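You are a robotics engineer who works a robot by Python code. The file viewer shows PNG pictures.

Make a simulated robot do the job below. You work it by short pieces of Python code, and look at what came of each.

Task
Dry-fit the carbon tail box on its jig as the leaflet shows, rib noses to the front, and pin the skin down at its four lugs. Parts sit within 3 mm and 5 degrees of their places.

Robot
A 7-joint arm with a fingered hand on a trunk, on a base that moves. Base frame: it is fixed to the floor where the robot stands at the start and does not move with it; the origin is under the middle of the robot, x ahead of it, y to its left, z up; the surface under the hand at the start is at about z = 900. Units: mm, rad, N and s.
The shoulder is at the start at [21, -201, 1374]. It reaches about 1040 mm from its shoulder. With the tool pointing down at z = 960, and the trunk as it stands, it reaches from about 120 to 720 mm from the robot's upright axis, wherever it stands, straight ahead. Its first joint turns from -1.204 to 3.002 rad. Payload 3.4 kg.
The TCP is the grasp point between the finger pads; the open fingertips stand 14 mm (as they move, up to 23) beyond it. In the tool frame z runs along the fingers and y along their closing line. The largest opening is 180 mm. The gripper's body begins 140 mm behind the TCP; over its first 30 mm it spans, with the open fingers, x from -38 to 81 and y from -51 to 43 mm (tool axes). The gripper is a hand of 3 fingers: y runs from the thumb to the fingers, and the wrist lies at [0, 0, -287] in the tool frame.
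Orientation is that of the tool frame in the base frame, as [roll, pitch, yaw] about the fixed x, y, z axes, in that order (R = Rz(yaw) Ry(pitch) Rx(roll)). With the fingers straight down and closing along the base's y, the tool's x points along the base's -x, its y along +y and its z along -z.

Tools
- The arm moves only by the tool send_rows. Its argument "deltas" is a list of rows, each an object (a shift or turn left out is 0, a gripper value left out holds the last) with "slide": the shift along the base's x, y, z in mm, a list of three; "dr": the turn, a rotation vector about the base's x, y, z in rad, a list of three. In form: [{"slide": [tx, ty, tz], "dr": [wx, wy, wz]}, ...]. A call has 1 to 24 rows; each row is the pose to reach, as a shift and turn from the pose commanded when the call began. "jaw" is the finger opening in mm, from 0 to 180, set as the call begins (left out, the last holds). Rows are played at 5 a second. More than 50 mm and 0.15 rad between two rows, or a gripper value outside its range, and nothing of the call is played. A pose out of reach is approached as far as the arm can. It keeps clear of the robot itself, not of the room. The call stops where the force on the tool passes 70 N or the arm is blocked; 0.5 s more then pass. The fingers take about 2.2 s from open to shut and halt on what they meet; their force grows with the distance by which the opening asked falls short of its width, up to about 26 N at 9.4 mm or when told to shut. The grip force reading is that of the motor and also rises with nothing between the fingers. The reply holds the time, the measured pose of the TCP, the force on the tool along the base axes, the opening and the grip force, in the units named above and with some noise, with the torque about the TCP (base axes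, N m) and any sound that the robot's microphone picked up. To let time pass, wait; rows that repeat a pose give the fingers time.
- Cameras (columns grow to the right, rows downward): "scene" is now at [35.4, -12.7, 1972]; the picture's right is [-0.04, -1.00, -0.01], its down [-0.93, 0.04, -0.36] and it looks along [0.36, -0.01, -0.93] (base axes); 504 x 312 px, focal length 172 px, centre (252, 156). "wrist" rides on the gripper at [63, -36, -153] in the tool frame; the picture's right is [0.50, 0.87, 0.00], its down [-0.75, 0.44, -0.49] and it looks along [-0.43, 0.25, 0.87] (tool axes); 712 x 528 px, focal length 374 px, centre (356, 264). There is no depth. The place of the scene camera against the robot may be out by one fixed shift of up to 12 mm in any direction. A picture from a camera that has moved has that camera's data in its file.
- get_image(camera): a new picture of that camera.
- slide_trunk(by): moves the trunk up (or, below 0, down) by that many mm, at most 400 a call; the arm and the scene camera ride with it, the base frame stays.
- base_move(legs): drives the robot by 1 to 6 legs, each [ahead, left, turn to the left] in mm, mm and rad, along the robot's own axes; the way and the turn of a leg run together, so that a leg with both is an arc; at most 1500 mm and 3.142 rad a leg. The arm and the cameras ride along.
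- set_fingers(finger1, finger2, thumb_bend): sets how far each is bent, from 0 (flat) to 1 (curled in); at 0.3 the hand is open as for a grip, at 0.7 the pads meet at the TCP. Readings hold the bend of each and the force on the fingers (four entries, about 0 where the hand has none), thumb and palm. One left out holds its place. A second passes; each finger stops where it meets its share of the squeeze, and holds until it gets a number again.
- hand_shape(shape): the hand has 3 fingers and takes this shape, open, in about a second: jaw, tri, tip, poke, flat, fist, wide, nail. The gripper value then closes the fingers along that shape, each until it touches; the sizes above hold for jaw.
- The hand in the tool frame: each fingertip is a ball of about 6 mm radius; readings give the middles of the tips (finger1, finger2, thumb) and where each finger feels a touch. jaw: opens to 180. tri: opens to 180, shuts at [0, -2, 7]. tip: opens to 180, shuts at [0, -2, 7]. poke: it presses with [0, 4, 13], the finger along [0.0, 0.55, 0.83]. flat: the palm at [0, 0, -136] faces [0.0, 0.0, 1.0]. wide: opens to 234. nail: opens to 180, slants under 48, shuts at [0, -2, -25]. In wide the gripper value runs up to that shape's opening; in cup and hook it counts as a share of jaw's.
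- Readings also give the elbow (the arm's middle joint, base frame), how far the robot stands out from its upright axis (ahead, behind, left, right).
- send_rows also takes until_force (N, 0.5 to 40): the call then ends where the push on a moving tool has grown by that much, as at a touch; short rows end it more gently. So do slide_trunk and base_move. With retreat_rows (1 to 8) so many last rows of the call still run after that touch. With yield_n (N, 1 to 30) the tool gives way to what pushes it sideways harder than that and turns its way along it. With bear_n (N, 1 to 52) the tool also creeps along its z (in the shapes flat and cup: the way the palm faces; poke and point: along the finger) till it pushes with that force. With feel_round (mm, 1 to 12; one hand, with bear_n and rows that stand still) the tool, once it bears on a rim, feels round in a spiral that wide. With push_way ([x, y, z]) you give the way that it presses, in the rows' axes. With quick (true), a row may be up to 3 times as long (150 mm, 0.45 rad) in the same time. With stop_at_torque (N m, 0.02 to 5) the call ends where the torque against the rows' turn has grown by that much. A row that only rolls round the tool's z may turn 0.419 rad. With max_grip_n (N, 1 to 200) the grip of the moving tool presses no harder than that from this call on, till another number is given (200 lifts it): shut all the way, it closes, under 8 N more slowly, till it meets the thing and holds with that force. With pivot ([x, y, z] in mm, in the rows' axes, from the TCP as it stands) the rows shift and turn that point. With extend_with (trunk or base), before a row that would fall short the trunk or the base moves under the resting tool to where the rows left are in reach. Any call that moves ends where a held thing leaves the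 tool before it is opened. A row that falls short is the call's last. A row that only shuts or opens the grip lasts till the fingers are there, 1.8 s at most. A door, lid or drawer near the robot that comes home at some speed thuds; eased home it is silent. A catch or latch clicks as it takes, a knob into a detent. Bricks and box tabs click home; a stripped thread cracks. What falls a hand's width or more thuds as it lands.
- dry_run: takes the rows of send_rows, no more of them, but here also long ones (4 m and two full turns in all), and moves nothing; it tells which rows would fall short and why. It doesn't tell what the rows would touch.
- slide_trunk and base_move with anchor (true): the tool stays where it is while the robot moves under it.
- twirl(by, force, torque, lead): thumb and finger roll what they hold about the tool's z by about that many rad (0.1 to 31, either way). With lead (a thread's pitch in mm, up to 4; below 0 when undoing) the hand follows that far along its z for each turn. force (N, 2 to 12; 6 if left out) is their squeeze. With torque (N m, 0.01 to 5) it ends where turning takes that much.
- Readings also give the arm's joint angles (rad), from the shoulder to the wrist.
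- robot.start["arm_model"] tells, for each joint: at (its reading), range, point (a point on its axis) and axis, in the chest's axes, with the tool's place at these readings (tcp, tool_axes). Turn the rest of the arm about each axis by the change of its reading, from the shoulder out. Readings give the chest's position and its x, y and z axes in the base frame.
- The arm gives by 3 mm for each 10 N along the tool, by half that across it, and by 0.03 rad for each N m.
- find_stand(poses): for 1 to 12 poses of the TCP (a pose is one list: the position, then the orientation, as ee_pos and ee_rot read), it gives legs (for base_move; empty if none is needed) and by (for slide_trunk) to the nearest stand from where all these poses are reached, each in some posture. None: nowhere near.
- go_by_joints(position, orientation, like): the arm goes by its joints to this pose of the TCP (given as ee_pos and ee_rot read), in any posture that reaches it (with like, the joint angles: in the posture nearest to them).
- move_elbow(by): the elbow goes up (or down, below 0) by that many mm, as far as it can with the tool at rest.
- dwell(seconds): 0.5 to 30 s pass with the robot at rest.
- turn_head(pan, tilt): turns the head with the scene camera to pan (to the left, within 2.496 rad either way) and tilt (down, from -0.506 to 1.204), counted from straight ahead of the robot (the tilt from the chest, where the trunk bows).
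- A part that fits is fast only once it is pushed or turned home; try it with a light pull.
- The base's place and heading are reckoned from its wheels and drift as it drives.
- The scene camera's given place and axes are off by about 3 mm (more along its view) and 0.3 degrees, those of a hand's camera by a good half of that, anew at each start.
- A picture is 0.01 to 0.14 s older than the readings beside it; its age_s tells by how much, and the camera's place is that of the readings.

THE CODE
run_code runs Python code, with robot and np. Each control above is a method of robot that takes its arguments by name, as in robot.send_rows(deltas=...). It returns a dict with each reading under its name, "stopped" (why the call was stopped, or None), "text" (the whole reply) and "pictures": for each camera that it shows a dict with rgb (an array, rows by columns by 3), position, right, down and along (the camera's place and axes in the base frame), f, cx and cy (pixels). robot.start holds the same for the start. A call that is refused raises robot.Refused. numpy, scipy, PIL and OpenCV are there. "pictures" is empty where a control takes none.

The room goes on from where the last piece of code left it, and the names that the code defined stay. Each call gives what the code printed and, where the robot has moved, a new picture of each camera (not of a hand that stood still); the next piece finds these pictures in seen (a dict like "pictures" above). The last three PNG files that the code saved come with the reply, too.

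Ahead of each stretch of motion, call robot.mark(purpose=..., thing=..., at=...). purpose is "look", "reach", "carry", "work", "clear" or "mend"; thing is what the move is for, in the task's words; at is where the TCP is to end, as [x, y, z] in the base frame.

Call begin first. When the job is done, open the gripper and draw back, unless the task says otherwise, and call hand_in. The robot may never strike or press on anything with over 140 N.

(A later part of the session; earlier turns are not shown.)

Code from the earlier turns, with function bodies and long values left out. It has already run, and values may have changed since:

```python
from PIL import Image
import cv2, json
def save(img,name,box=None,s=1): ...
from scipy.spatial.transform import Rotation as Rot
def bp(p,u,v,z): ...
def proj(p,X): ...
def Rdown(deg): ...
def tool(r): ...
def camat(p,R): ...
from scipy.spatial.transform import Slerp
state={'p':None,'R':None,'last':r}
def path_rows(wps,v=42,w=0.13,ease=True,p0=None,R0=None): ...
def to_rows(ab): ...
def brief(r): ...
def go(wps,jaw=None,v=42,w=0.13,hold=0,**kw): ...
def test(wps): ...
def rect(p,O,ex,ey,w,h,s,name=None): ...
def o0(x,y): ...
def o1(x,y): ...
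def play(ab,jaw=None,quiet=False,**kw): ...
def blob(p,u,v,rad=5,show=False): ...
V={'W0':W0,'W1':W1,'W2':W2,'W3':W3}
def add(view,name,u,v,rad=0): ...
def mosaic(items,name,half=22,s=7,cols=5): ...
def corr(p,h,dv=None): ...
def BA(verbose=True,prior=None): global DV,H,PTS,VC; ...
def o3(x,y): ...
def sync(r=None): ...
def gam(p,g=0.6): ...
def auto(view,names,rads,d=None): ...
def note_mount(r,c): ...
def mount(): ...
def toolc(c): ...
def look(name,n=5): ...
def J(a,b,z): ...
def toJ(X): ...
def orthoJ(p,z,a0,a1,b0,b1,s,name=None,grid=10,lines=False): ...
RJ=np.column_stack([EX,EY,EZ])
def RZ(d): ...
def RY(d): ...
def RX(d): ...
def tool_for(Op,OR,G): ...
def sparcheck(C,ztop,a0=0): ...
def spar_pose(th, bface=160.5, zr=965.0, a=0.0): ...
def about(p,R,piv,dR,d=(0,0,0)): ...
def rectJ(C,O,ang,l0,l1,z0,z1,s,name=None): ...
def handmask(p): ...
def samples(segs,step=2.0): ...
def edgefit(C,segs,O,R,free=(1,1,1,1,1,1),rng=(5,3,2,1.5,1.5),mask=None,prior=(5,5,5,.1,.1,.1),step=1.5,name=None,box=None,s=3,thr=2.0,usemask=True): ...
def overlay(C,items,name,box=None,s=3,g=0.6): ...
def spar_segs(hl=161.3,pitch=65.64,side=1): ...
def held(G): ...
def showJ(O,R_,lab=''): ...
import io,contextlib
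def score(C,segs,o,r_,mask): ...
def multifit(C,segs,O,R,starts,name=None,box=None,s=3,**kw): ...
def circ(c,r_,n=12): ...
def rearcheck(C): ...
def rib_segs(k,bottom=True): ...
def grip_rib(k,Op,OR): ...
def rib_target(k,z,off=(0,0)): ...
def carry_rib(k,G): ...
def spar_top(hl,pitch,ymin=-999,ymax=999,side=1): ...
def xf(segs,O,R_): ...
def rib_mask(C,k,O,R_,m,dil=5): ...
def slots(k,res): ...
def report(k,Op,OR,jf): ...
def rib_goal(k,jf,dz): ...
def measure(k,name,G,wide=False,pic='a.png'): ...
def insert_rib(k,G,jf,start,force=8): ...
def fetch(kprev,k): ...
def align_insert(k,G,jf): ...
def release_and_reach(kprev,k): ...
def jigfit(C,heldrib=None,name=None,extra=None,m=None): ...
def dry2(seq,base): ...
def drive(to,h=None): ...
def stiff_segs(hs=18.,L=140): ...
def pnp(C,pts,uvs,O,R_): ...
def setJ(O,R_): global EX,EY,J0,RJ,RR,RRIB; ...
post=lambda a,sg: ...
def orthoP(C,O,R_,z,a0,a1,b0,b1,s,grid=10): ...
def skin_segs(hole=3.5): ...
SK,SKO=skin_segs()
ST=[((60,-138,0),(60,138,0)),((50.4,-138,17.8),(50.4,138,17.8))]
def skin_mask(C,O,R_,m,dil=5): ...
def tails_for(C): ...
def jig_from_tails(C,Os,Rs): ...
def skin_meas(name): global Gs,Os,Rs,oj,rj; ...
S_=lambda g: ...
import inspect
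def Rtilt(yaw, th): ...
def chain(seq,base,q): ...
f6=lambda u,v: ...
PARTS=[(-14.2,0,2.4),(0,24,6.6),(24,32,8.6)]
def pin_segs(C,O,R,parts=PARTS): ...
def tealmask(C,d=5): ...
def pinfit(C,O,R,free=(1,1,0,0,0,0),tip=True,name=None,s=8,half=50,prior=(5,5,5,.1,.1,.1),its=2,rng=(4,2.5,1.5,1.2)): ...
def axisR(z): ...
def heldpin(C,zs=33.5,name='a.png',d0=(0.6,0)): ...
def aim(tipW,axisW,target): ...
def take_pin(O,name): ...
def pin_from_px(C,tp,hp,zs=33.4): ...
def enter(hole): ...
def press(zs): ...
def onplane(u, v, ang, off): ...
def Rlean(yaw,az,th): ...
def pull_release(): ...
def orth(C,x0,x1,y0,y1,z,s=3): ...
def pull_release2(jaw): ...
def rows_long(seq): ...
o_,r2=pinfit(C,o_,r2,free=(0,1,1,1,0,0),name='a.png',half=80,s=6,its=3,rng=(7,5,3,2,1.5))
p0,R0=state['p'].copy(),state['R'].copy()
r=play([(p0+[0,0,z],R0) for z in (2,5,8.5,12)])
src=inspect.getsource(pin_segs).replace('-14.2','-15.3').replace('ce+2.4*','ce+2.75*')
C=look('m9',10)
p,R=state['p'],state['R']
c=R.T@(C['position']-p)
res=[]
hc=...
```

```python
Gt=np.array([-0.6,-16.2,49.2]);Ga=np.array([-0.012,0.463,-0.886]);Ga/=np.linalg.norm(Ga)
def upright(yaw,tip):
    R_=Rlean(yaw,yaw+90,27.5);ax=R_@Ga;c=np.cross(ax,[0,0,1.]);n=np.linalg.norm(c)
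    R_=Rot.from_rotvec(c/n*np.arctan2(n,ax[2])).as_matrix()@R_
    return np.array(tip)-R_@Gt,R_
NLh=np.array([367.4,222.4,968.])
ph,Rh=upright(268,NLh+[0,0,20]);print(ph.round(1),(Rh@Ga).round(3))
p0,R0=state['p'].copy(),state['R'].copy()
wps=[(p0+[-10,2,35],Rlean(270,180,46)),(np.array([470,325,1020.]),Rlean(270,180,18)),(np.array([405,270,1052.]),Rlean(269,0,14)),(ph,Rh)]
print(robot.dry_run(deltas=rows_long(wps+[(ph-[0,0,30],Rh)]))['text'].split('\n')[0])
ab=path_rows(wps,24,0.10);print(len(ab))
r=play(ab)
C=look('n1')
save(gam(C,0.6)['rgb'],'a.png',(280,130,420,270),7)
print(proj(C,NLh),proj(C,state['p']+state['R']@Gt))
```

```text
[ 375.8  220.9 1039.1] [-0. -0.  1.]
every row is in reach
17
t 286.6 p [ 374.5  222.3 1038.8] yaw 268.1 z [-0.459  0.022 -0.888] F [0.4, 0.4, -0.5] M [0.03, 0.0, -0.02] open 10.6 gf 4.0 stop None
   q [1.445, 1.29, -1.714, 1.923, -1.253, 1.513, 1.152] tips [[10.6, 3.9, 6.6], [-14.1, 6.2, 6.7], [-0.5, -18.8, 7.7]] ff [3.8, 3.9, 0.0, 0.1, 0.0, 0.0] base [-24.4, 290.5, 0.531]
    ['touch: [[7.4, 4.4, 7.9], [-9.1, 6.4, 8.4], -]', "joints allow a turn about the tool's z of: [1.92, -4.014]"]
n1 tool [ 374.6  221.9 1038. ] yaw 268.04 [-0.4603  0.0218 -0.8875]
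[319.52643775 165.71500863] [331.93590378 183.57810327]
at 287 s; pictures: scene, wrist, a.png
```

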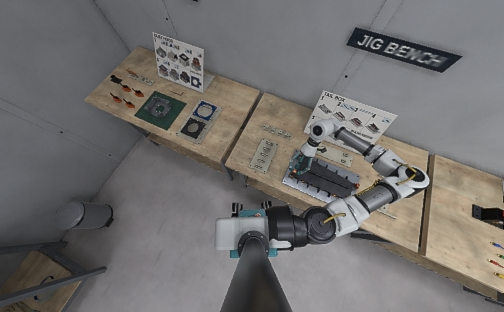

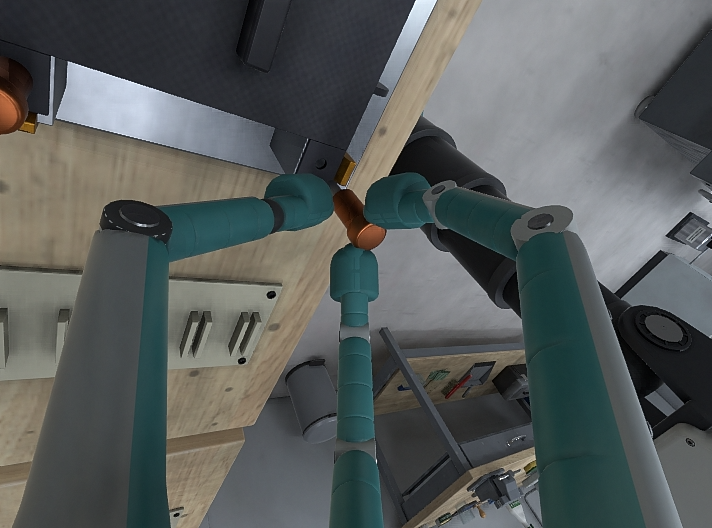

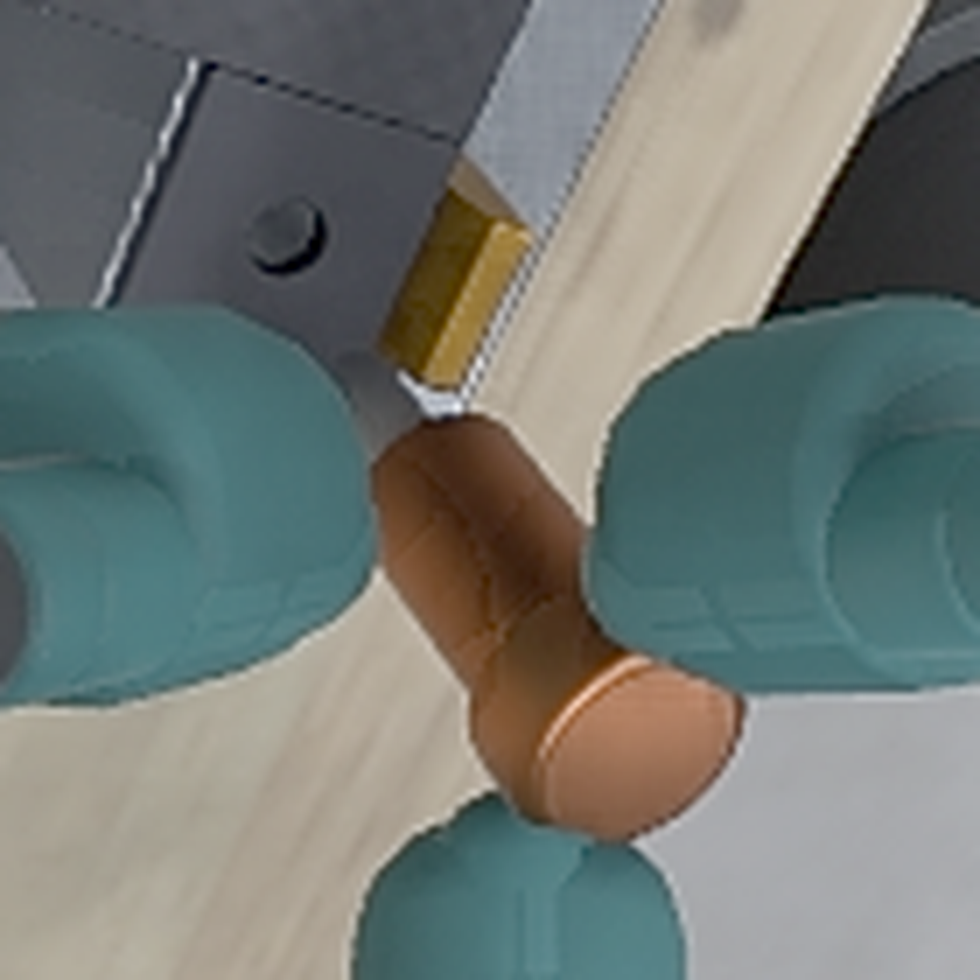

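```python
hole=bp(C,321.0,163.9,968.);tipW=state['p']+state['R']@Gt;print(hole.round(1),tipW.round(1),(state['R']@Ga).round(3))
p0,R0=state['p'].copy(),state['R'].copy()
d=hole+[0,0,5]-tipW
r=play([(p0+[d[0]*0.6,d[1]*0.6,d[2]*0.35],R0),(p0+[d[0],d[1],d[2]*0.75],R0),(p0+d,R0),(p0+d,R0)])
C=look('n2')
save(gam(C,0.5)['rgb'],'a.png',(305,155,365,215),15)
print('hole px',proj(C,hole),'tip px',proj(C,state['p']+state['R']@Gt),(state['p']+state['R']@Gt).round(1))
```

```text
[367.  221.1 968. ] [366.4 223.1 986.9] [-0.003  0.005  1.   ]
t 287.5 p [ 375.6  219.4 1026.3] yaw 268.1 z [-0.459  0.022 -0.888] F [0.1, -0.4, 0.0] M [0.02, 0.03, -0.02] open 10.6 gf 4.1 stop None
   q [1.422, 1.29, -1.721, 1.916, -1.269, 1.491, 1.136] tips [[10.6, 3.9, 6.6], [-14.1, 6.2, 6.7], [-0.5, -18.8, 7.7]] ff [3.9, 4.0, 0.0, 0.0, 0.0, 0.0] base [-24.4, 290.6, 0.531]
    ['touch: [[6.8, 5.4, 8.0], [-8.6, 4.7, 7.6], -]', "joints allow a turn about the tool's z of: [1.92, -4.014]"]
n2 tool [ 375.5  220.6 1025.2] yaw 268.05 [-0.4593  0.0229 -0.888 ]
hole px [329.12335083 176.9596683 ] tip px [331.93796619 183.58960479] [367.3 221.9 974.1]
at 288 s; pictures: scene, wrist, a.png
```

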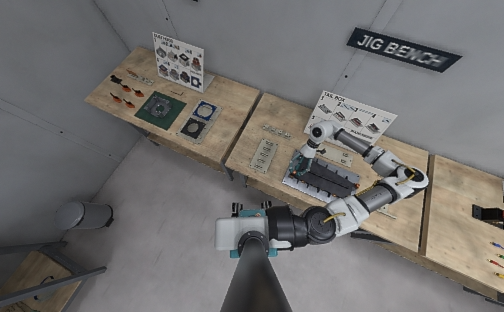

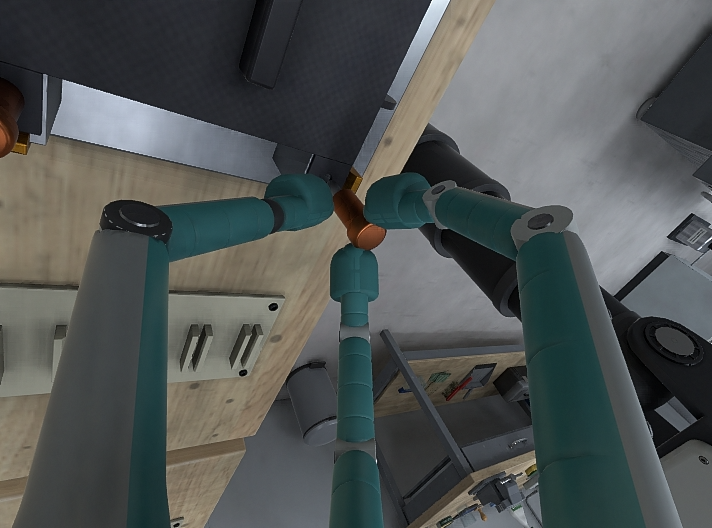

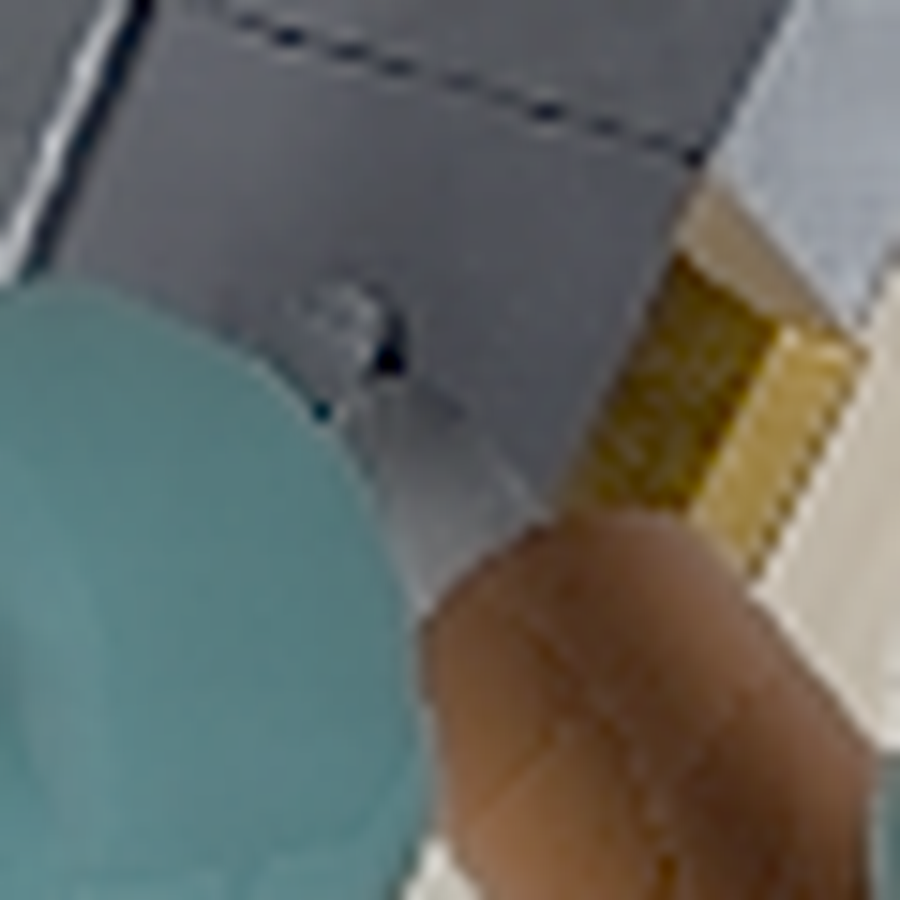

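```python
C1=corr(V['n1'],H)
# align the two pictures on the lug plane
def patch(Cx,cx,cy,s=5,h=22):
    xs=np.arange(cx+h,cx-h,-1/s);ys=np.arange(cy+h,cy-h,-1/s);X,Y=np.meshgrid(xs,ys,indexing='ij')
    uv=proj(Cx,np.stack([X,Y,np.full_like(X,968.)],-1)).astype(np.float32)-0.5
    return cv2.remap(gam(Cx,0.5)['rgb'],uv[...,0],uv[...,1],cv2.INTER_CUBIC)
A=patch(C1,hole[0],hole[1],s=10);B=patch(C,hole[0],hole[1],s=10)
for im in (A,B): cv2.circle(im,(220,220),36,(255,0,0),1)
Image.fromarray(np.hstack([A,B])).resize((1320,660)).save('a.png')
print(bp(C1,346.0,150.4,968).round(2),bp(C,352.0,165.7,968).round(2),bp(C,326.5,178.5,968).round(2))
```

```text
[356.28 208.48 968.  ] [357.15 210.54 968.  ] [368.07 222.42 968.  ]
at 288 s; pictures: a.png
```

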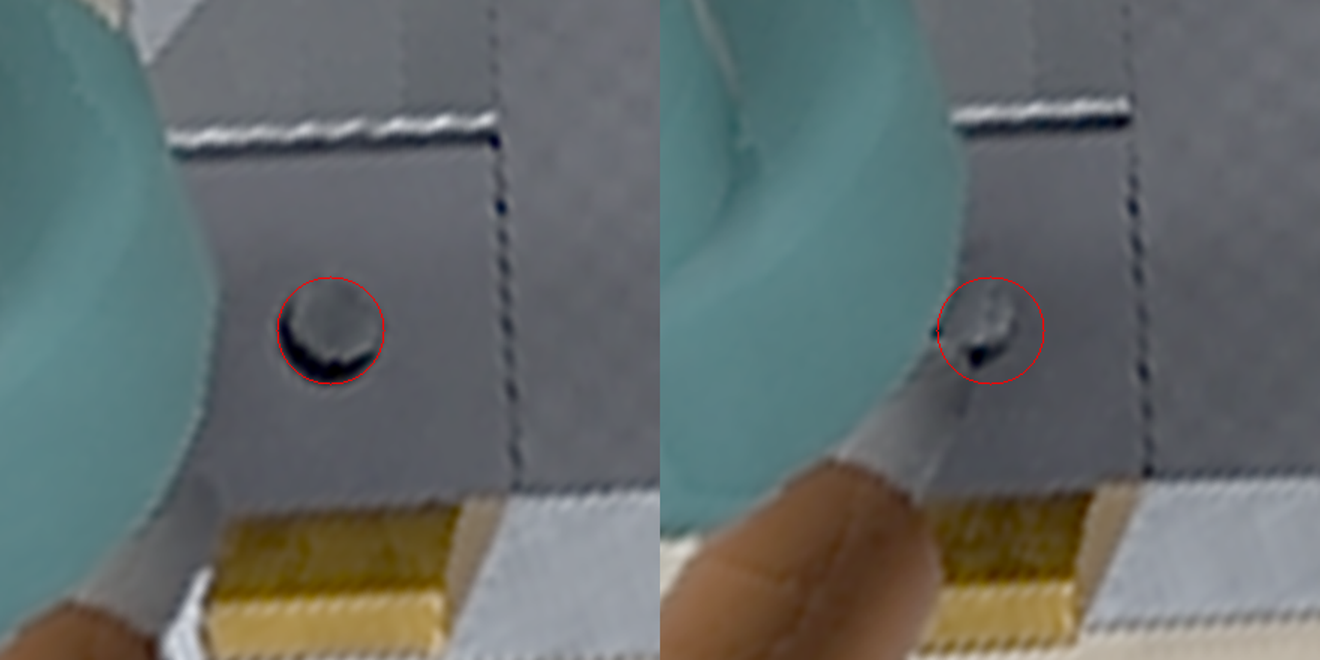

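```python
p0,R0=state['p'].copy(),state['R'].copy();dxy=np.array([0.6,0.9,0])
r=play([(p0+dxy-[0,0,z],R0) for z in (1.5,4,6.5,9,12,15.5)],until_force=3.5)
C=look('n3')
print('tip',(state['p']+state['R']@Gt).round(1))
save(gam(C,0.5)['rgb'],'a.png',(300,150,400,260),9)
```

```text
t 289.2 p [ 375.8  221.6 1018.6] yaw 268.1 z [-0.459  0.022 -0.888] F [0.2, 0.2, 1.3] M [-0.02, 0.03, 0.01] open 12.3 gf 3.6 stop stopped in row 6: the force on the tool changed by as much as was asked; the commanded pose now lies on the row's line, as far along as the tool got
   q [1.408, 1.285, -1.723, 1.906, -1.276, 1.48, 1.129] tips [[11.5, 6.0, 7.2], [-13.5, 7.4, 6.5], [-0.5, -18.8, 7.7]] ff [4.0, 4.0, 0.0, 0.0, 0.0, 0.0] base [-24.4, 290.5, 0.531]
    ['touch: [[7.4, 6.4, 8.4], [-9.0, 7.0, 7.4], -]', "joints allow a turn about the tool's z of: [1.92, -4.014]", "stopped in row 6: the force on the tool changed by as much as was asked; the commanded pose now lies on the row's line, as far along as the tool got"]
n3 tool [ 376.8  219.6 1018.6] yaw 268.09 [-0.4607  0.0213 -0.8873]
tip [368.5 220.8 967.5]
at 289 s; pictures: scene, wrist, a.png
```

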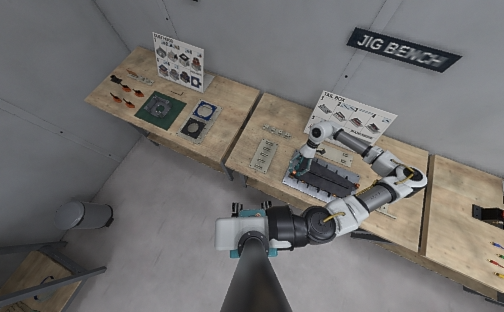

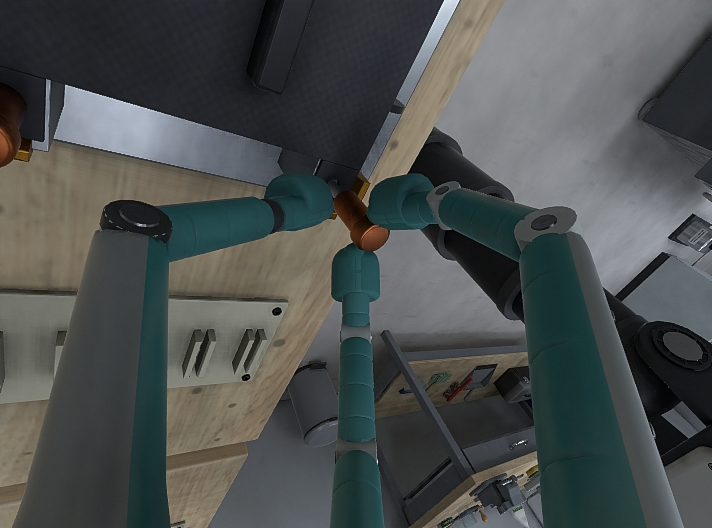

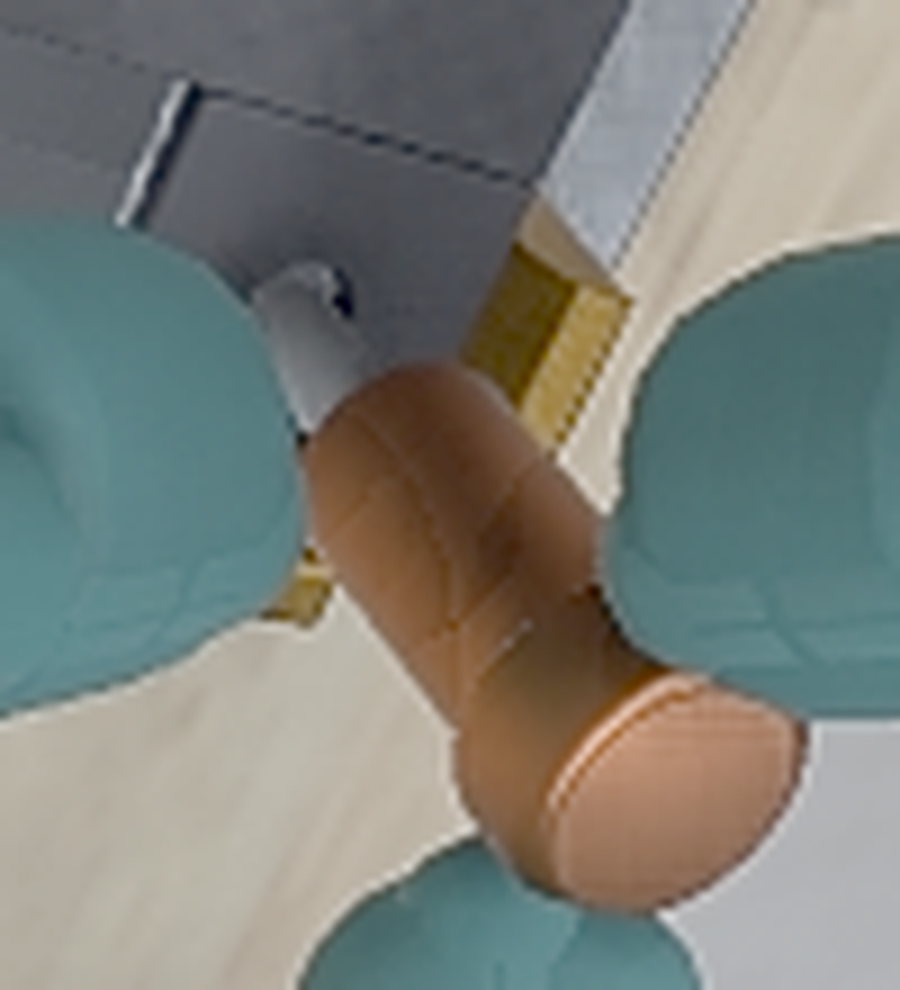

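```python
C=look('n3',10)
cn=bp(C,360.0,170.8,968);h3=cn+np.array([10.8,12.55,0]);print('hole',h3.round(2),proj(C,h3))
def handfit(C,dzs,ang=27.5,h0=(-1.,4.9,8.4)):
    p,R=state['p'],state['R'];c=R.T@(C['position']-p);res=[];m=tealmask(C,3)
    for dz in dzs:
        h0=np.array(h0);d=(h0-c)/np.linalg.norm(h0-c);h=h0+d*(dz-h0[2])/d[2]
        u_=R@np.array([0,np.sin(np.radians(ang)),-np.cos(np.radians(ang))]);O_=p+R@h-27.6*u_;Rr=axisR(u_)
        for it in range(4):
            sg=pin_segs(C,O_,Rr)
            hc=O_+27.6*Rr[:,2];dr=(hc-C['position']);dr/=np.linalg.norm(dr);Rc=axisR(dr)
            sg2=[(tuple(Rc.T@(O_+Rr@np.array(a)-hc)),tuple(Rc.T@(O_+Rr@np.array(b)-hc))) for a,b in sg]
            with contextlib.redirect_stdout(io.StringIO()) as bb:
                h2,Rc2=edgefit(C,sg2,hc,Rc,free=(1,1,0,1,1,1),mask=m,prior=(5,5,5,.15,.15,.15),rng=(5,3,1.5) if it==0 else (1.5,1.2),step=1.0)
            dR=Rc2@Rc.T;Rr=axisR(dR@Rr[:,2]);O_=h2-27.6*Rr[:,2]
        ut=R.T@Rr[:,2]
        print(dz,bb.getvalue()[:22],'head',(R.T@(h2-p)).round(1),'ang',np.degrees(np.arctan2(ut[1],-ut[2])).round(1),'axisW',Rr[:,2].round(3),'tipW',(O_-18*Rr[:,2]).round(2))
        res.append((O_,Rr))
    return res
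res=handfit(C,(5,7,9),ang=30,h0=(-0.5,6.5,8.))
overlay(C,[(pin_segs(C,*res[1]),*res[1]),(circ((0,0,0),3.65,24),h3,np.eye(3))],'a.png',(310,160,400,260),10,g=0.5)
B=patch(C,h3[0],h3[1],s=14);cv2.circle(B,(308,308),51,(255,0,0),1);Image.fromarray(B).save('b.png')
```

```text
n3 tool [ 376.8  219.6 1018.6] yaw 268.09 [-0.4607  0.0214 -0.8873]
hole [367.43 221.04 968.  ] [333.74232875 184.97776864]
5   fit n 59 med 0.23 d  head [0.7 5.9 5. ] ang 30.8 axisW [-0.059 -0.005  0.998] tipW [371.97 219.41 971.35]
7   fit n 60 med 0.29 d  head [-0.1  6.3  7. ] ang 31.4 axisW [-0.068  0.004  0.998] tipW [371.11 219.86 969.78]
9   fit n 60 med 0.27 d  head [-1.   6.7  9. ] ang 31.8 axisW [-0.075  0.01   0.997] tipW [370.19 220.45 968.19]
at 289 s; pictures: a.png, b.png
```

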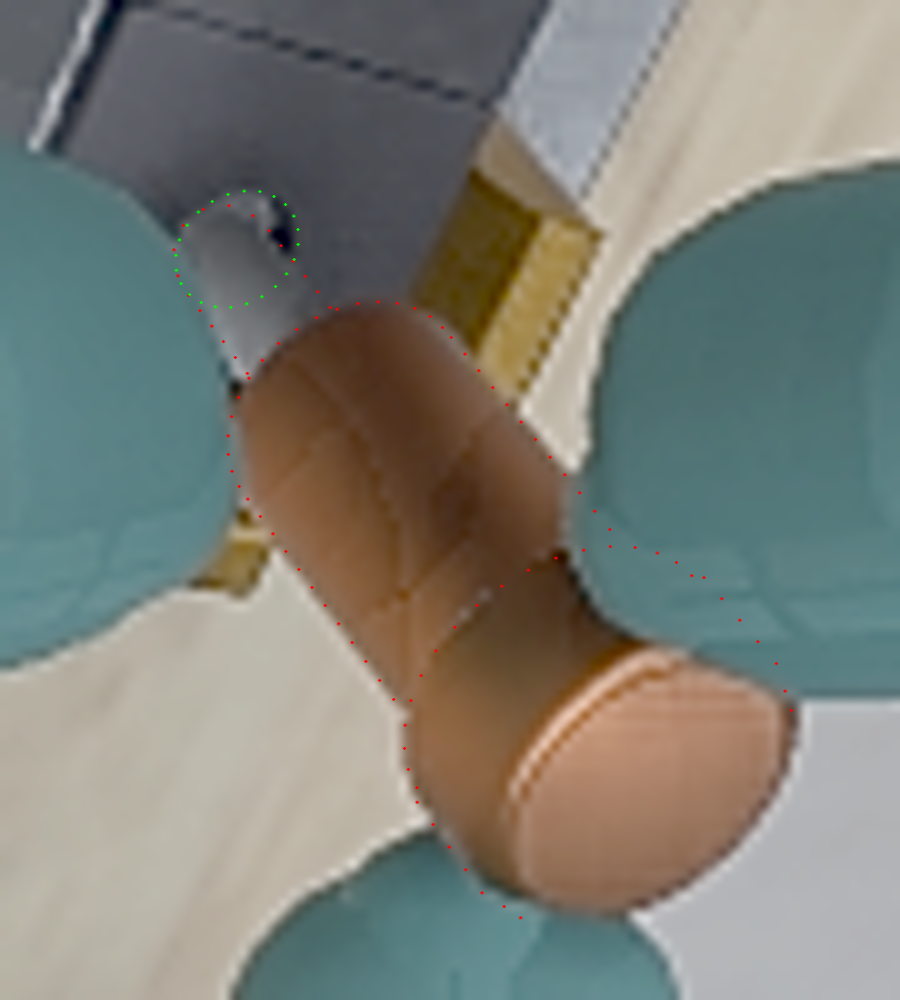

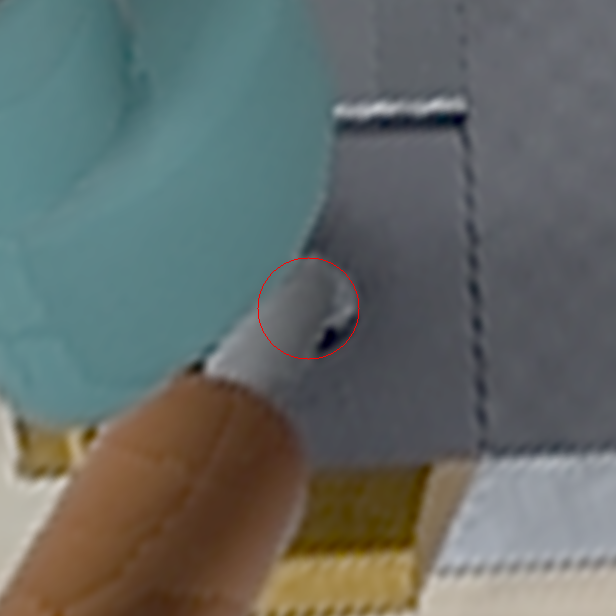

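```python
p0,R0=state['p'].copy(),state['R'].copy()
robot.mark(purpose='mend',thing='pin',at=[float(p0[0]-2),float(p0[1]+0.4),1010.])
r=play([(p0+[-0.6,0.1,2.0],R0),(p0+[-1.7,0.3,2.8],R0),(p0+[-1.7,0.3,2.8],R0)])
C=look('n4',10)
res=handfit(C,(7,9,11),ang=30,h0=(-0.5,6.,8.))
save(gam(C,0.5)['rgb'],'a.png',(310,155,370,215),15)
```

```text
t 290.0 p [ 375.6  219.5 1020.4] yaw 267.98 z [-0.459  0.023 -0.888] F [-0.1, 1.5, -0.8] M [-0.04, -0.01, -0.03] open 12.1 gf 3.5 stop None
   q [1.412, 1.286, -1.719, 1.911, -1.274, 1.484, 1.134] tips [[12.5, 5.3, 6.9], [-13.6, 5.7, 6.9], [-0.5, -18.8, 7.7]] ff [4.0, 3.9, 0.0, 0.0, 0.1, 0.0] base [-24.4, 290.5, 0.531]
    ['touch: [[7.2, 6.2, 8.0], [-8.4, 6.6, 8.1], -]', "joints allow a turn about the tool's z of: [1.92, -4.014]"]
n4 tool [ 376.9  220.2 1021.2] yaw 267.91 [-0.4578  0.0232 -0.8887]
7   fit n 59 med 0.24 d  head [-0.   5.7  7. ] ang 30.3 axisW [-0.053  0.001  0.999] tipW [371.   220.46 972.01]
9   fit n 60 med 0.28 d  head [-0.9  6.1  9. ] ang 30.5 axisW [-0.056  0.014  0.998] tipW [369.93 220.82 970.4 ]
11   fit n 61 med 0.34 d  head [-1.7  6.5 11.1] ang 31.0 axisW [-0.064  0.024  0.998] tipW [369.06 221.22 968.84]
at 290 s; pictures: scene, wrist, a.png
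```

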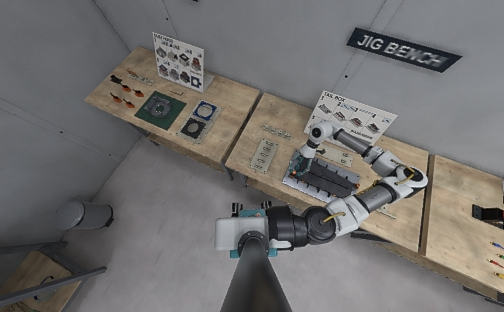

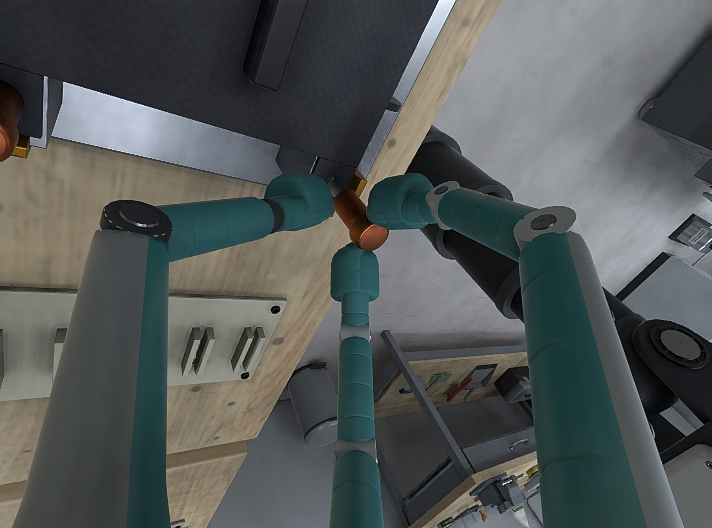

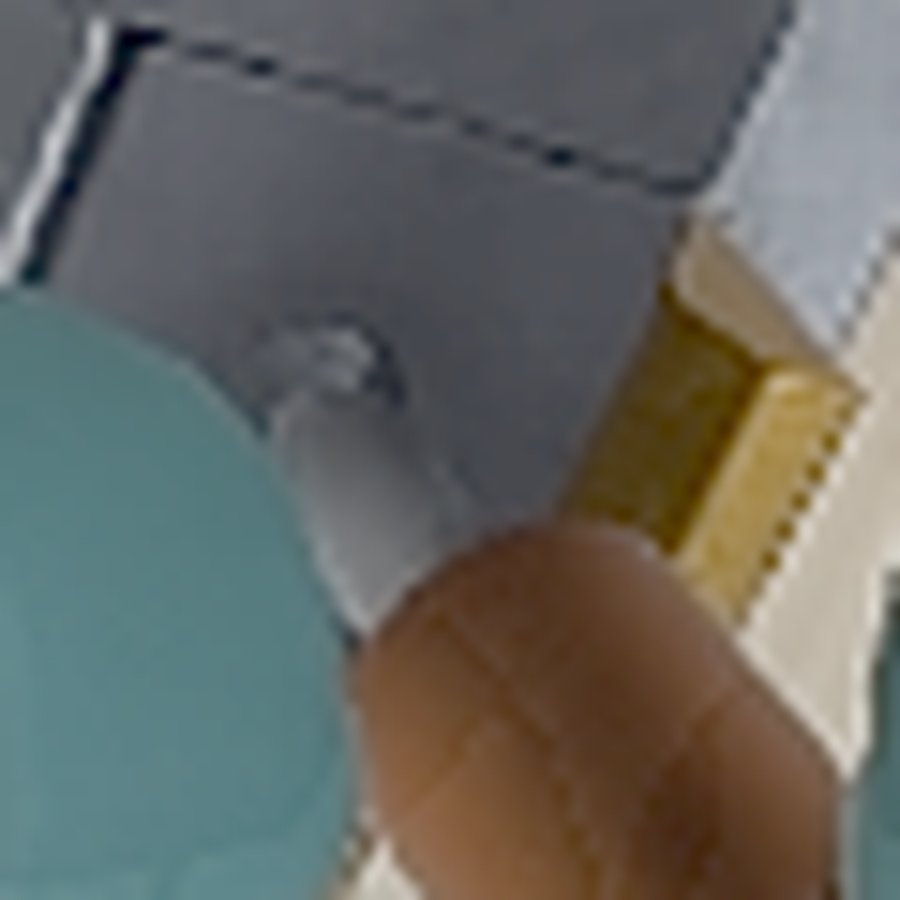

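```python
cn=bp(C,357.0,168.0,968);h4=cn+np.array([10.8,12.55,0]);print('hole',h4.round(2),proj(C,h4))
ims=[]
for k,hh in (('n1',hole),('n3',h3),('n4',h4)):
    B=patch(corr(V[k],H),hh[0],hh[1],s=10);cv2.circle(B,(220,220),36,(255,0,0),1);ims.append(B)
Image.fromarray(np.hstack(ims)).save('b.png')
# exact relative camera shift between n3 and n4 from the skin's own edges
for k in ('n1','n2','n3','n4'):
    Ck=corr(V[k],H)
    with contextlib.redirect_stdout(io.StringIO()) as bb:
        o,r_=edgefit(Ck,SK+ST,J(0,0,967.5),RJ,free=(1,1,1,0,0,0),mask=tealmask(Ck)|(np.arange(528)[:,None]>175)|np.zeros((528,712),bool))
    print(k,bb.getvalue().strip()[:90],(o-J(0,0,967.5)).round(2))
```

```text
hole [368.53 221.6  968.  ] [330.87705812 182.10586156]
n1 fit n 193 med 0.17 d [-1.04 -0.57 -0.69] [0. 0. 0.] sd [0.035 0.038 0.076] [-1.   -0.64 -0.69]
n2 fit n 190 med 0.17 d [ 0.35  1.05 -0.05] [0. 0. 0.] sd [0.032 0.037 0.067] [ 0.29  1.07 -0.05]
n3 fit n 187 med 0.14 d [-0.   -0.91 -0.09] [0. 0. 0.] sd [0.029 0.035 0.061] [ 0.05 -0.91 -0.09]
n4 fit n 190 med 0.2 d [ 0.22 -0.02 -1.2 ] [0. 0. 0.] sd [0.035 0.041 0.07 ] [ 0.22 -0.   -1.2 ]
at 290 s; pictures: b.png
```

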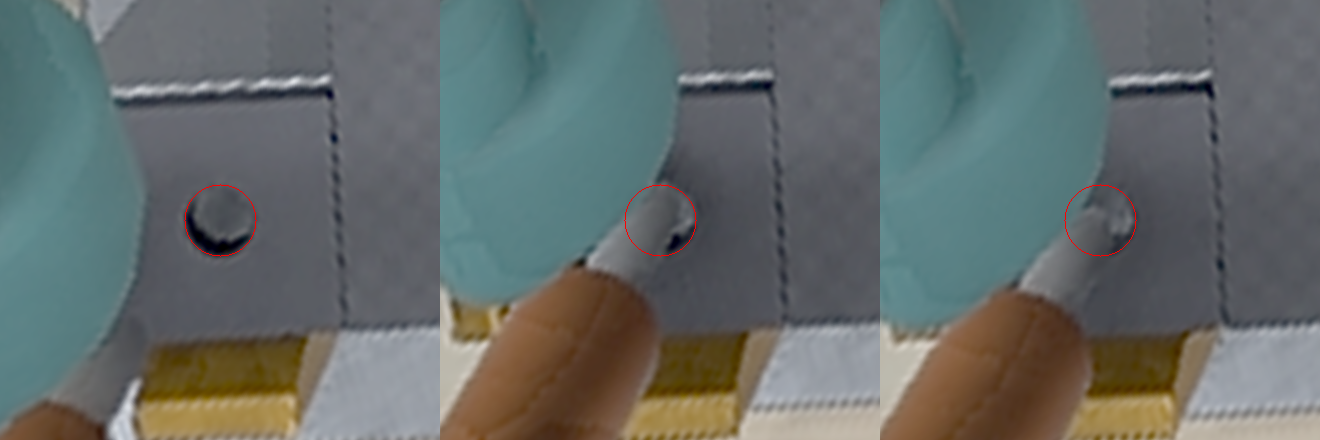

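```python
def skinoff(Ck):
    with contextlib.redirect_stdout(io.StringIO()) as bb:
        o,r_=edgefit(Ck,SK+ST,J(0,0,967.5),RJ,free=(1,1,1,0,0,0),mask=tealmask(Ck)|(np.arange(528)[:,None]>175)|np.zeros((528,712),bool))
    return o-J(0,0,967.5)
NLt=np.array([367.55,222.05,968.])
p0,R0=state['p'].copy(),state['R'].copy()
r=play([(p0+[-1.7,0.9,-0.6],R0),(p0+[-1.7,0.9,-1.8],R0),(p0+[-1.7,0.9,-1.8],R0)])
C=look('n5',8);off=skinoff(C)
res=handfit(C,(10.2,),ang=30,h0=(-0.9,6.,9.))
tip=res[0][0]-18*res[0][1][:,2];print('tool',(state['p']-off).round(2),'tip-hole',(tip-NLt-off).round(2))
hh=NLt+off;B=patch(C,hh[0],hh[1],s=14);cv2.circle(B,(308,308),51,(255,0,0),1);Image.fromarray(B).save('b.png')
```

```text
t 290.7 p [ 373.3  220.5 1019.1] yaw 267.98 z [-0.459  0.023 -0.888] F [-0.2, 0.5, -0.8] M [0.03, 0.01, 0.0] open 12.1 gf 3.3 stop None
   q [1.408, 1.286, -1.719, 1.916, -1.278, 1.478, 1.14] tips [[12.5, 5.3, 6.9], [-13.6, 5.7, 6.9], [-0.5, -18.8, 7.7]] ff [3.9, 3.9, 0.0, 0.0, 0.0, 0.1] base [-24.4, 290.6, 0.531]
    ['touch: [[7.1, 6.1, 7.9], [-9.2, 6.8, 8.0], -]', "joints allow a turn about the tool's z of: [1.92, -4.014]"]
n5 tool [ 373.2  220.4 1019.9] yaw 268.06 [-0.4591  0.0226 -0.8881]
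10.2   fit n 60 med 0.28 d  head [-1.3  6.3 10.2] ang 30.9 axisW [-0.062  0.011  0.998] tipW [365.85 221.56 968.25]
tool [ 373.54  221.12 1019.99] tip-hole [-1.4   0.25  0.29]
at 291 s; pictures: scene, wrist, b.png
```

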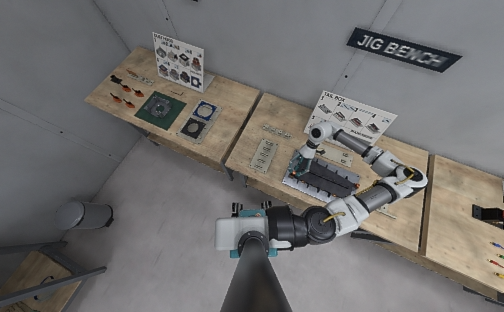

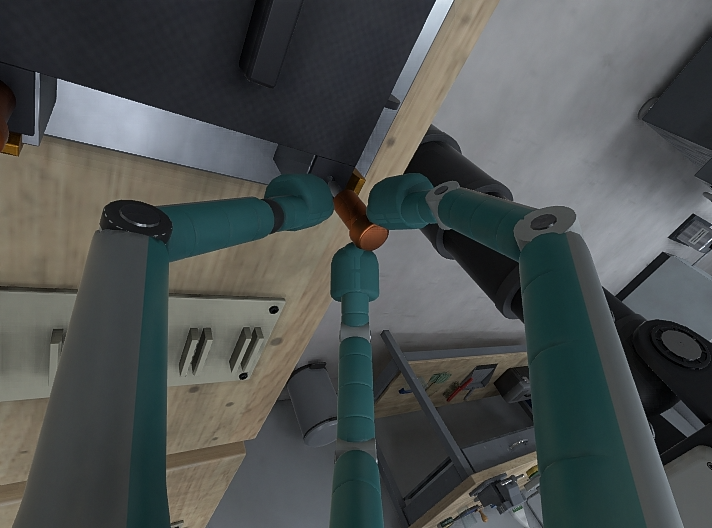

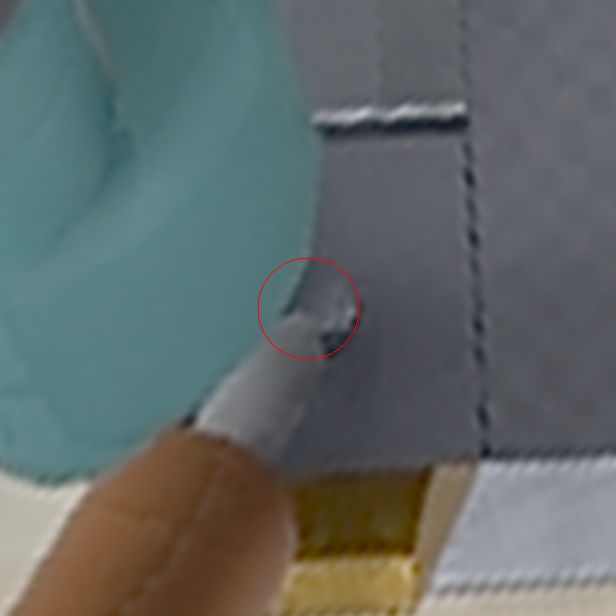

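```python
p0,R0=state['p'].copy(),state['R'].copy()
robot.mark(purpose='carry',thing='pin',at=[float(p0[0]+3),float(p0[1]),float(p0[2]-10)])
r=play([(p0+d,R0) for d in ([0.8,-0.1,-1.2],[1.1,-0.2,-3.2],[1.7,-0.2,-5.5],[2.4,-0.3,-8],[3.0,-0.3,-10.5])],until_force=4)
C=look('n6',8);off=skinoff(C)
res=handfit(C,(9.5,),ang=30,h0=(-0.9,6.,9.))
tip=res[0][0]-18*res[0][1][:,2];print('tool',(state['p']-off).round(2),'tip-hole',(tip-NLt-off).round(2))
save(gam(C,0.5)['rgb'],'a.png',(300,150,400,260),9)
```

```text
t 292.6 p [ 375.6  220.8 1011.8] yaw 268.1 z [-0.459  0.022 -0.888] F [-0.8, -0.1, 1.8] M [-0.02, 0.0, 0.02] open 12.4 gf 4.3 stop stopped in row 5: the force on the tool changed by as much as was asked; the commanded pose now lies on the row's line, as far along as the tool got
   q [1.395, 1.279, -1.723, 1.902, -1.283, 1.468, 1.127] tips [[11.9, 5.8, 7.2], [-13.6, 5.7, 6.9], [-0.5, -18.8, 7.7]] ff [4.6, 4.5, 0.0, 0.1, 0.1, 0.0] base [-24.4, 290.5, 0.531]
    ['touch: [[7.8, 5.7, 7.5], [-9.0, 6.8, 8.3], -]', "joints allow a turn about the tool's z of: [1.92, -4.014]", "stopped in row 5: the force on the tool changed by as much as was asked; the commanded pose now lies on the row's line, as far along as the tool got"]
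n6 tool [ 376.3  221.1 1012.5] yaw 268.15 [-0.4596  0.0221 -0.8878]
9.5   fit n 64 med 0.28 d  head [-1.2  6.6  9.4] ang 29.3 axisW [-0.034  0.015  0.999] tipW [367.7  221.91 961.67]
tool [ 375.96  220.96 1012.13] tip-hole [-0.15 -0.23 -6.72]
at 293 s; pictures: scene, wrist, a.png
```

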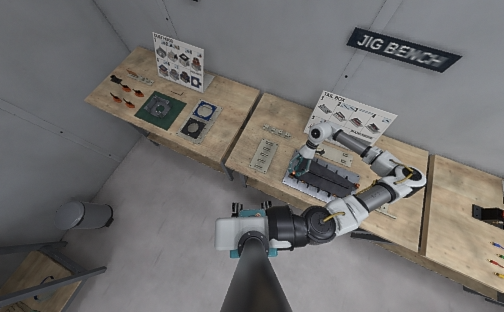

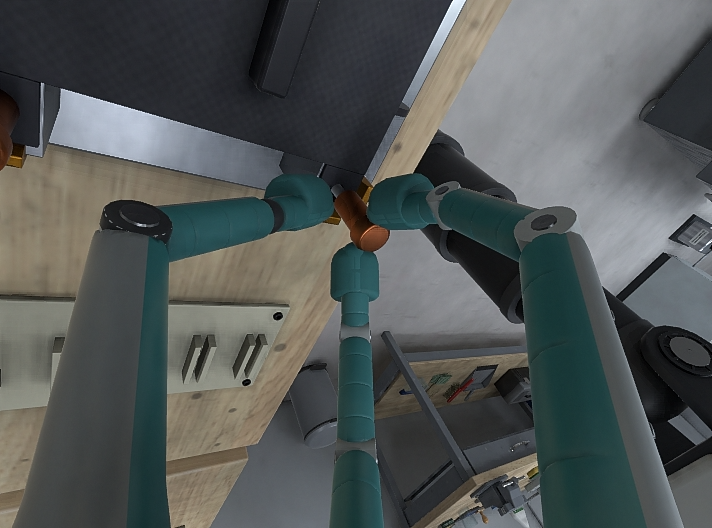

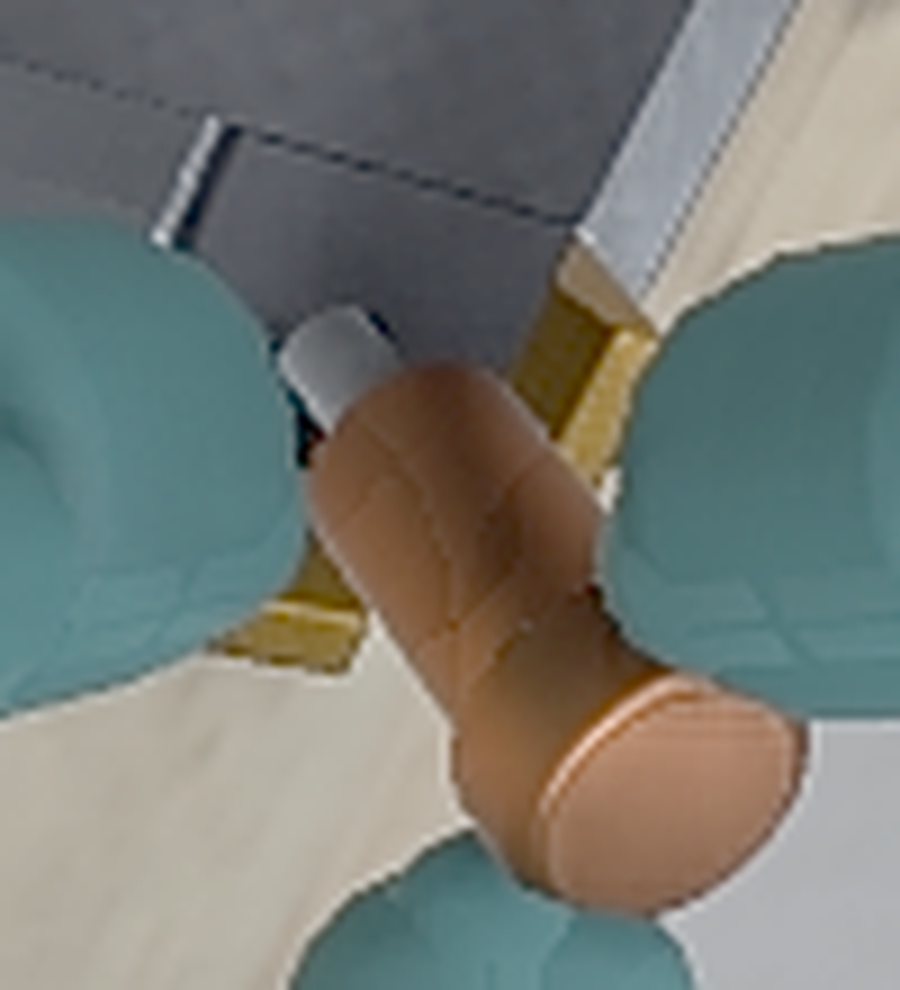

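```python
p0,R0=state['p'].copy(),state['R'].copy()
robot.mark(purpose='work',thing='pin',at=[float(p0[0]),float(p0[1]),float(p0[2]-4)])
r=play([(p0+d,R0) for d in ([0.3,-0.1,-2],[0.6,-0.2,-4],[0.8,-0.2,-5.5],[0.8,-0.2,-5.5])],until_force=5)
C=look('n7',8);off=skinoff(C)
res=handfit(C,(9.,),ang=30,h0=(-0.9,6.5,9.))
tip=res[0][0]-18*res[0][1][:,2];print('tool',(state['p']-off).round(2),'tip-hole',(tip-NLt-off).round(2))
save(gam(C,0.5)['rgb'],'a.png',(300,150,400,260),9)
```

```text
t 293.6 p [ 375.5  220.4 1006.3] yaw 268.1 z [-0.459  0.022 -0.888] F [-0.1, -0.5, 3.4] M [-0.03, 0.05, 0.0] open 12.5 gf 4.7 stop None
   q [1.386, 1.276, -1.724, 1.895, -1.288, 1.461, 1.121] tips [[11.9, 5.8, 7.2], [-13.6, 6.8, 6.6], [-0.5, -18.8, 7.7]] ff [4.8, 4.6, 0.0, 0.0, 0.1, 0.0] base [-24.4, 290.5, 0.531]
    ['touch: [[8.2, 6.4, 7.8], [-9.3, 7.1, 7.9], -]', "joints allow a turn about the tool's z of: [1.92, -4.014]"]
n7 tool [ 376.9  221.5 1004.9] yaw 268.01 [-0.4584  0.0228 -0.8884]
9.0   fit n 55 med 0.23 d  head [-1.3  6.8  8.8] ang 29.3 axisW [-0.033  0.018  0.999] tipW [368.35 222.38 954.64]
tool [ 376.81  221.12 1007.29] tip-hole [  0.75  -0.09 -10.94]
at 294 s; pictures: scene, wrist, a.png
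```

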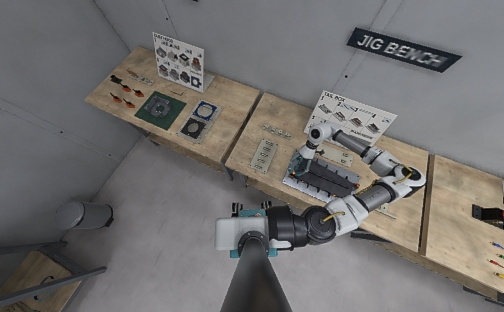

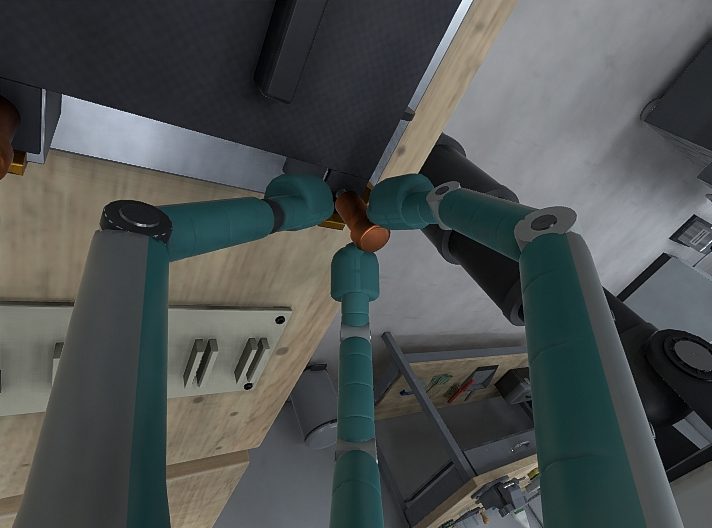

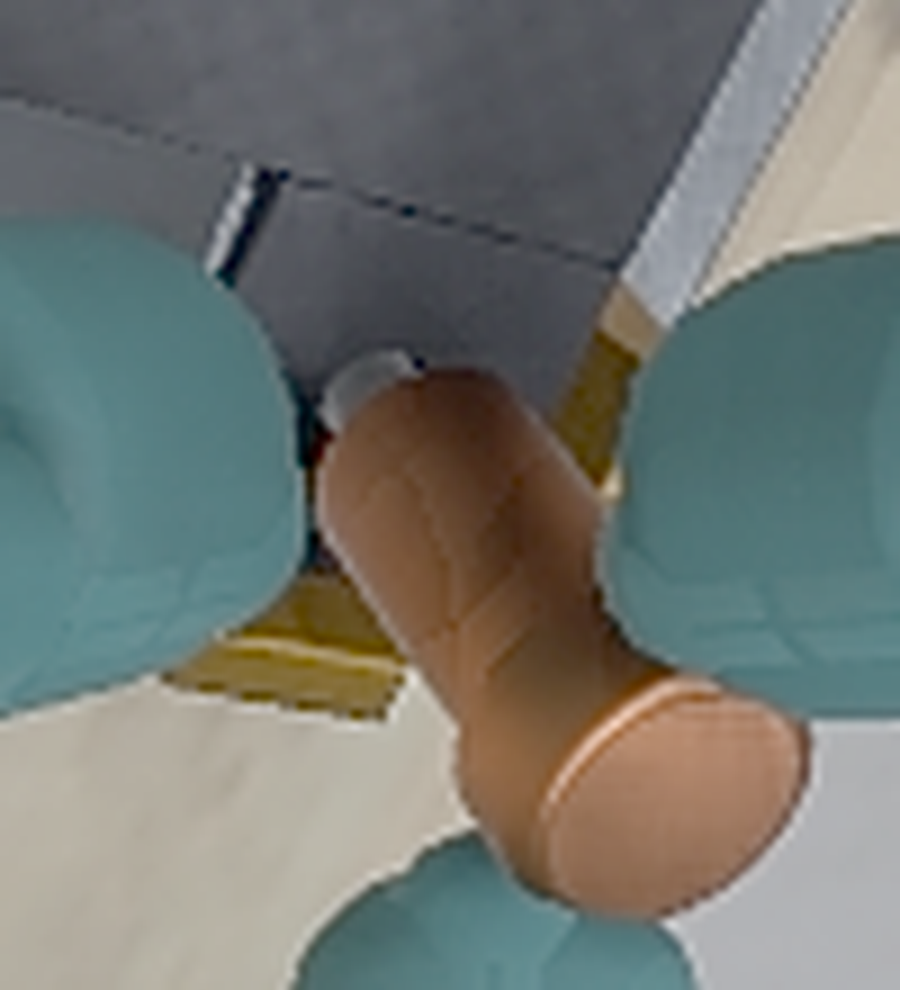

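```python
hc=res[0][0]+27.6*res[0][1][:,2];print(hc.round(1))
p0,R0=state['p'].copy(),state['R'].copy();h0=R0.T@(hc-p0);h1=np.array([0,0,7.0])
Rv=Rdown(270)
sl=Slerp([0,1],Rot.from_matrix(np.array([R0,Rv])))
rows=[(p0+[0,0,1],R0),(p0+[0,0,1.2],R0)]
for t in (0.12,0.34,0.58,0.8,0.94,1.0):
    R_=sl(t).as_matrix();rows.append((hc+[0,0,1.2]-R_@(h0+(h1-h0)*t),R_))
robot.mark(purpose='reach',thing='pin',at=[float(x) for x in rows[-1][0]])
r=play(rows,jaw=32,max_grip_n=200)
C=look('n8',8)
Op,Rp=pinfit(C,np.array([367.5,222,975.]),np.eye(3),tip=False,free=(1,1,0,1,1,0),name='a.png',half=70,s=7,rng=(7,5,3,1.5),its=3)
print(Op.round(1),Rp[:,2].round(3),'in tool',(state['R'].T@(Op+27.6*Rp[:,2]-state['p'])).round(1))
```

```text
[ 366.8  223.2 1000.2]
t 296.6 p [ 364.4  222.2 1009.5] yaw 269.87 z [-0.004  0.005 -1.   ] F [-0.2, 0.5, 0.0] M [0.03, 0.01, 0.03] open 31.1 gf 0.0 stop None
   q [1.449, 1.325, -1.684, 2.321, -1.754, 1.419, 1.548] tips [[19.0, 10.2, 6.2], [-19.1, 10.8, 7.0], [-0.1, -22.7, 7.1]] ff [0.0, 0.0, 0.1, 0.0, 0.1, 0.0] base [-24.4, 290.5, 0.531]
    ["joints allow a turn about the tool's z of: [1.396, -4.538]"]
n8 tool [ 366.6  222.9 1009. ] yaw 269.76 [-0.005   0.0061 -1.    ]
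  fit n 79 med 0.32 d [-0.  0.  0.] [0.01 0.   0.  ] sd [0.118 0.142 0.006 0.005]
[368.7 221.9 975. ] [-0.045  0.013  0.999] in tool [ 0.7 -0.9  6.4]
at 297 s; pictures: scene, wrist, a.png
```

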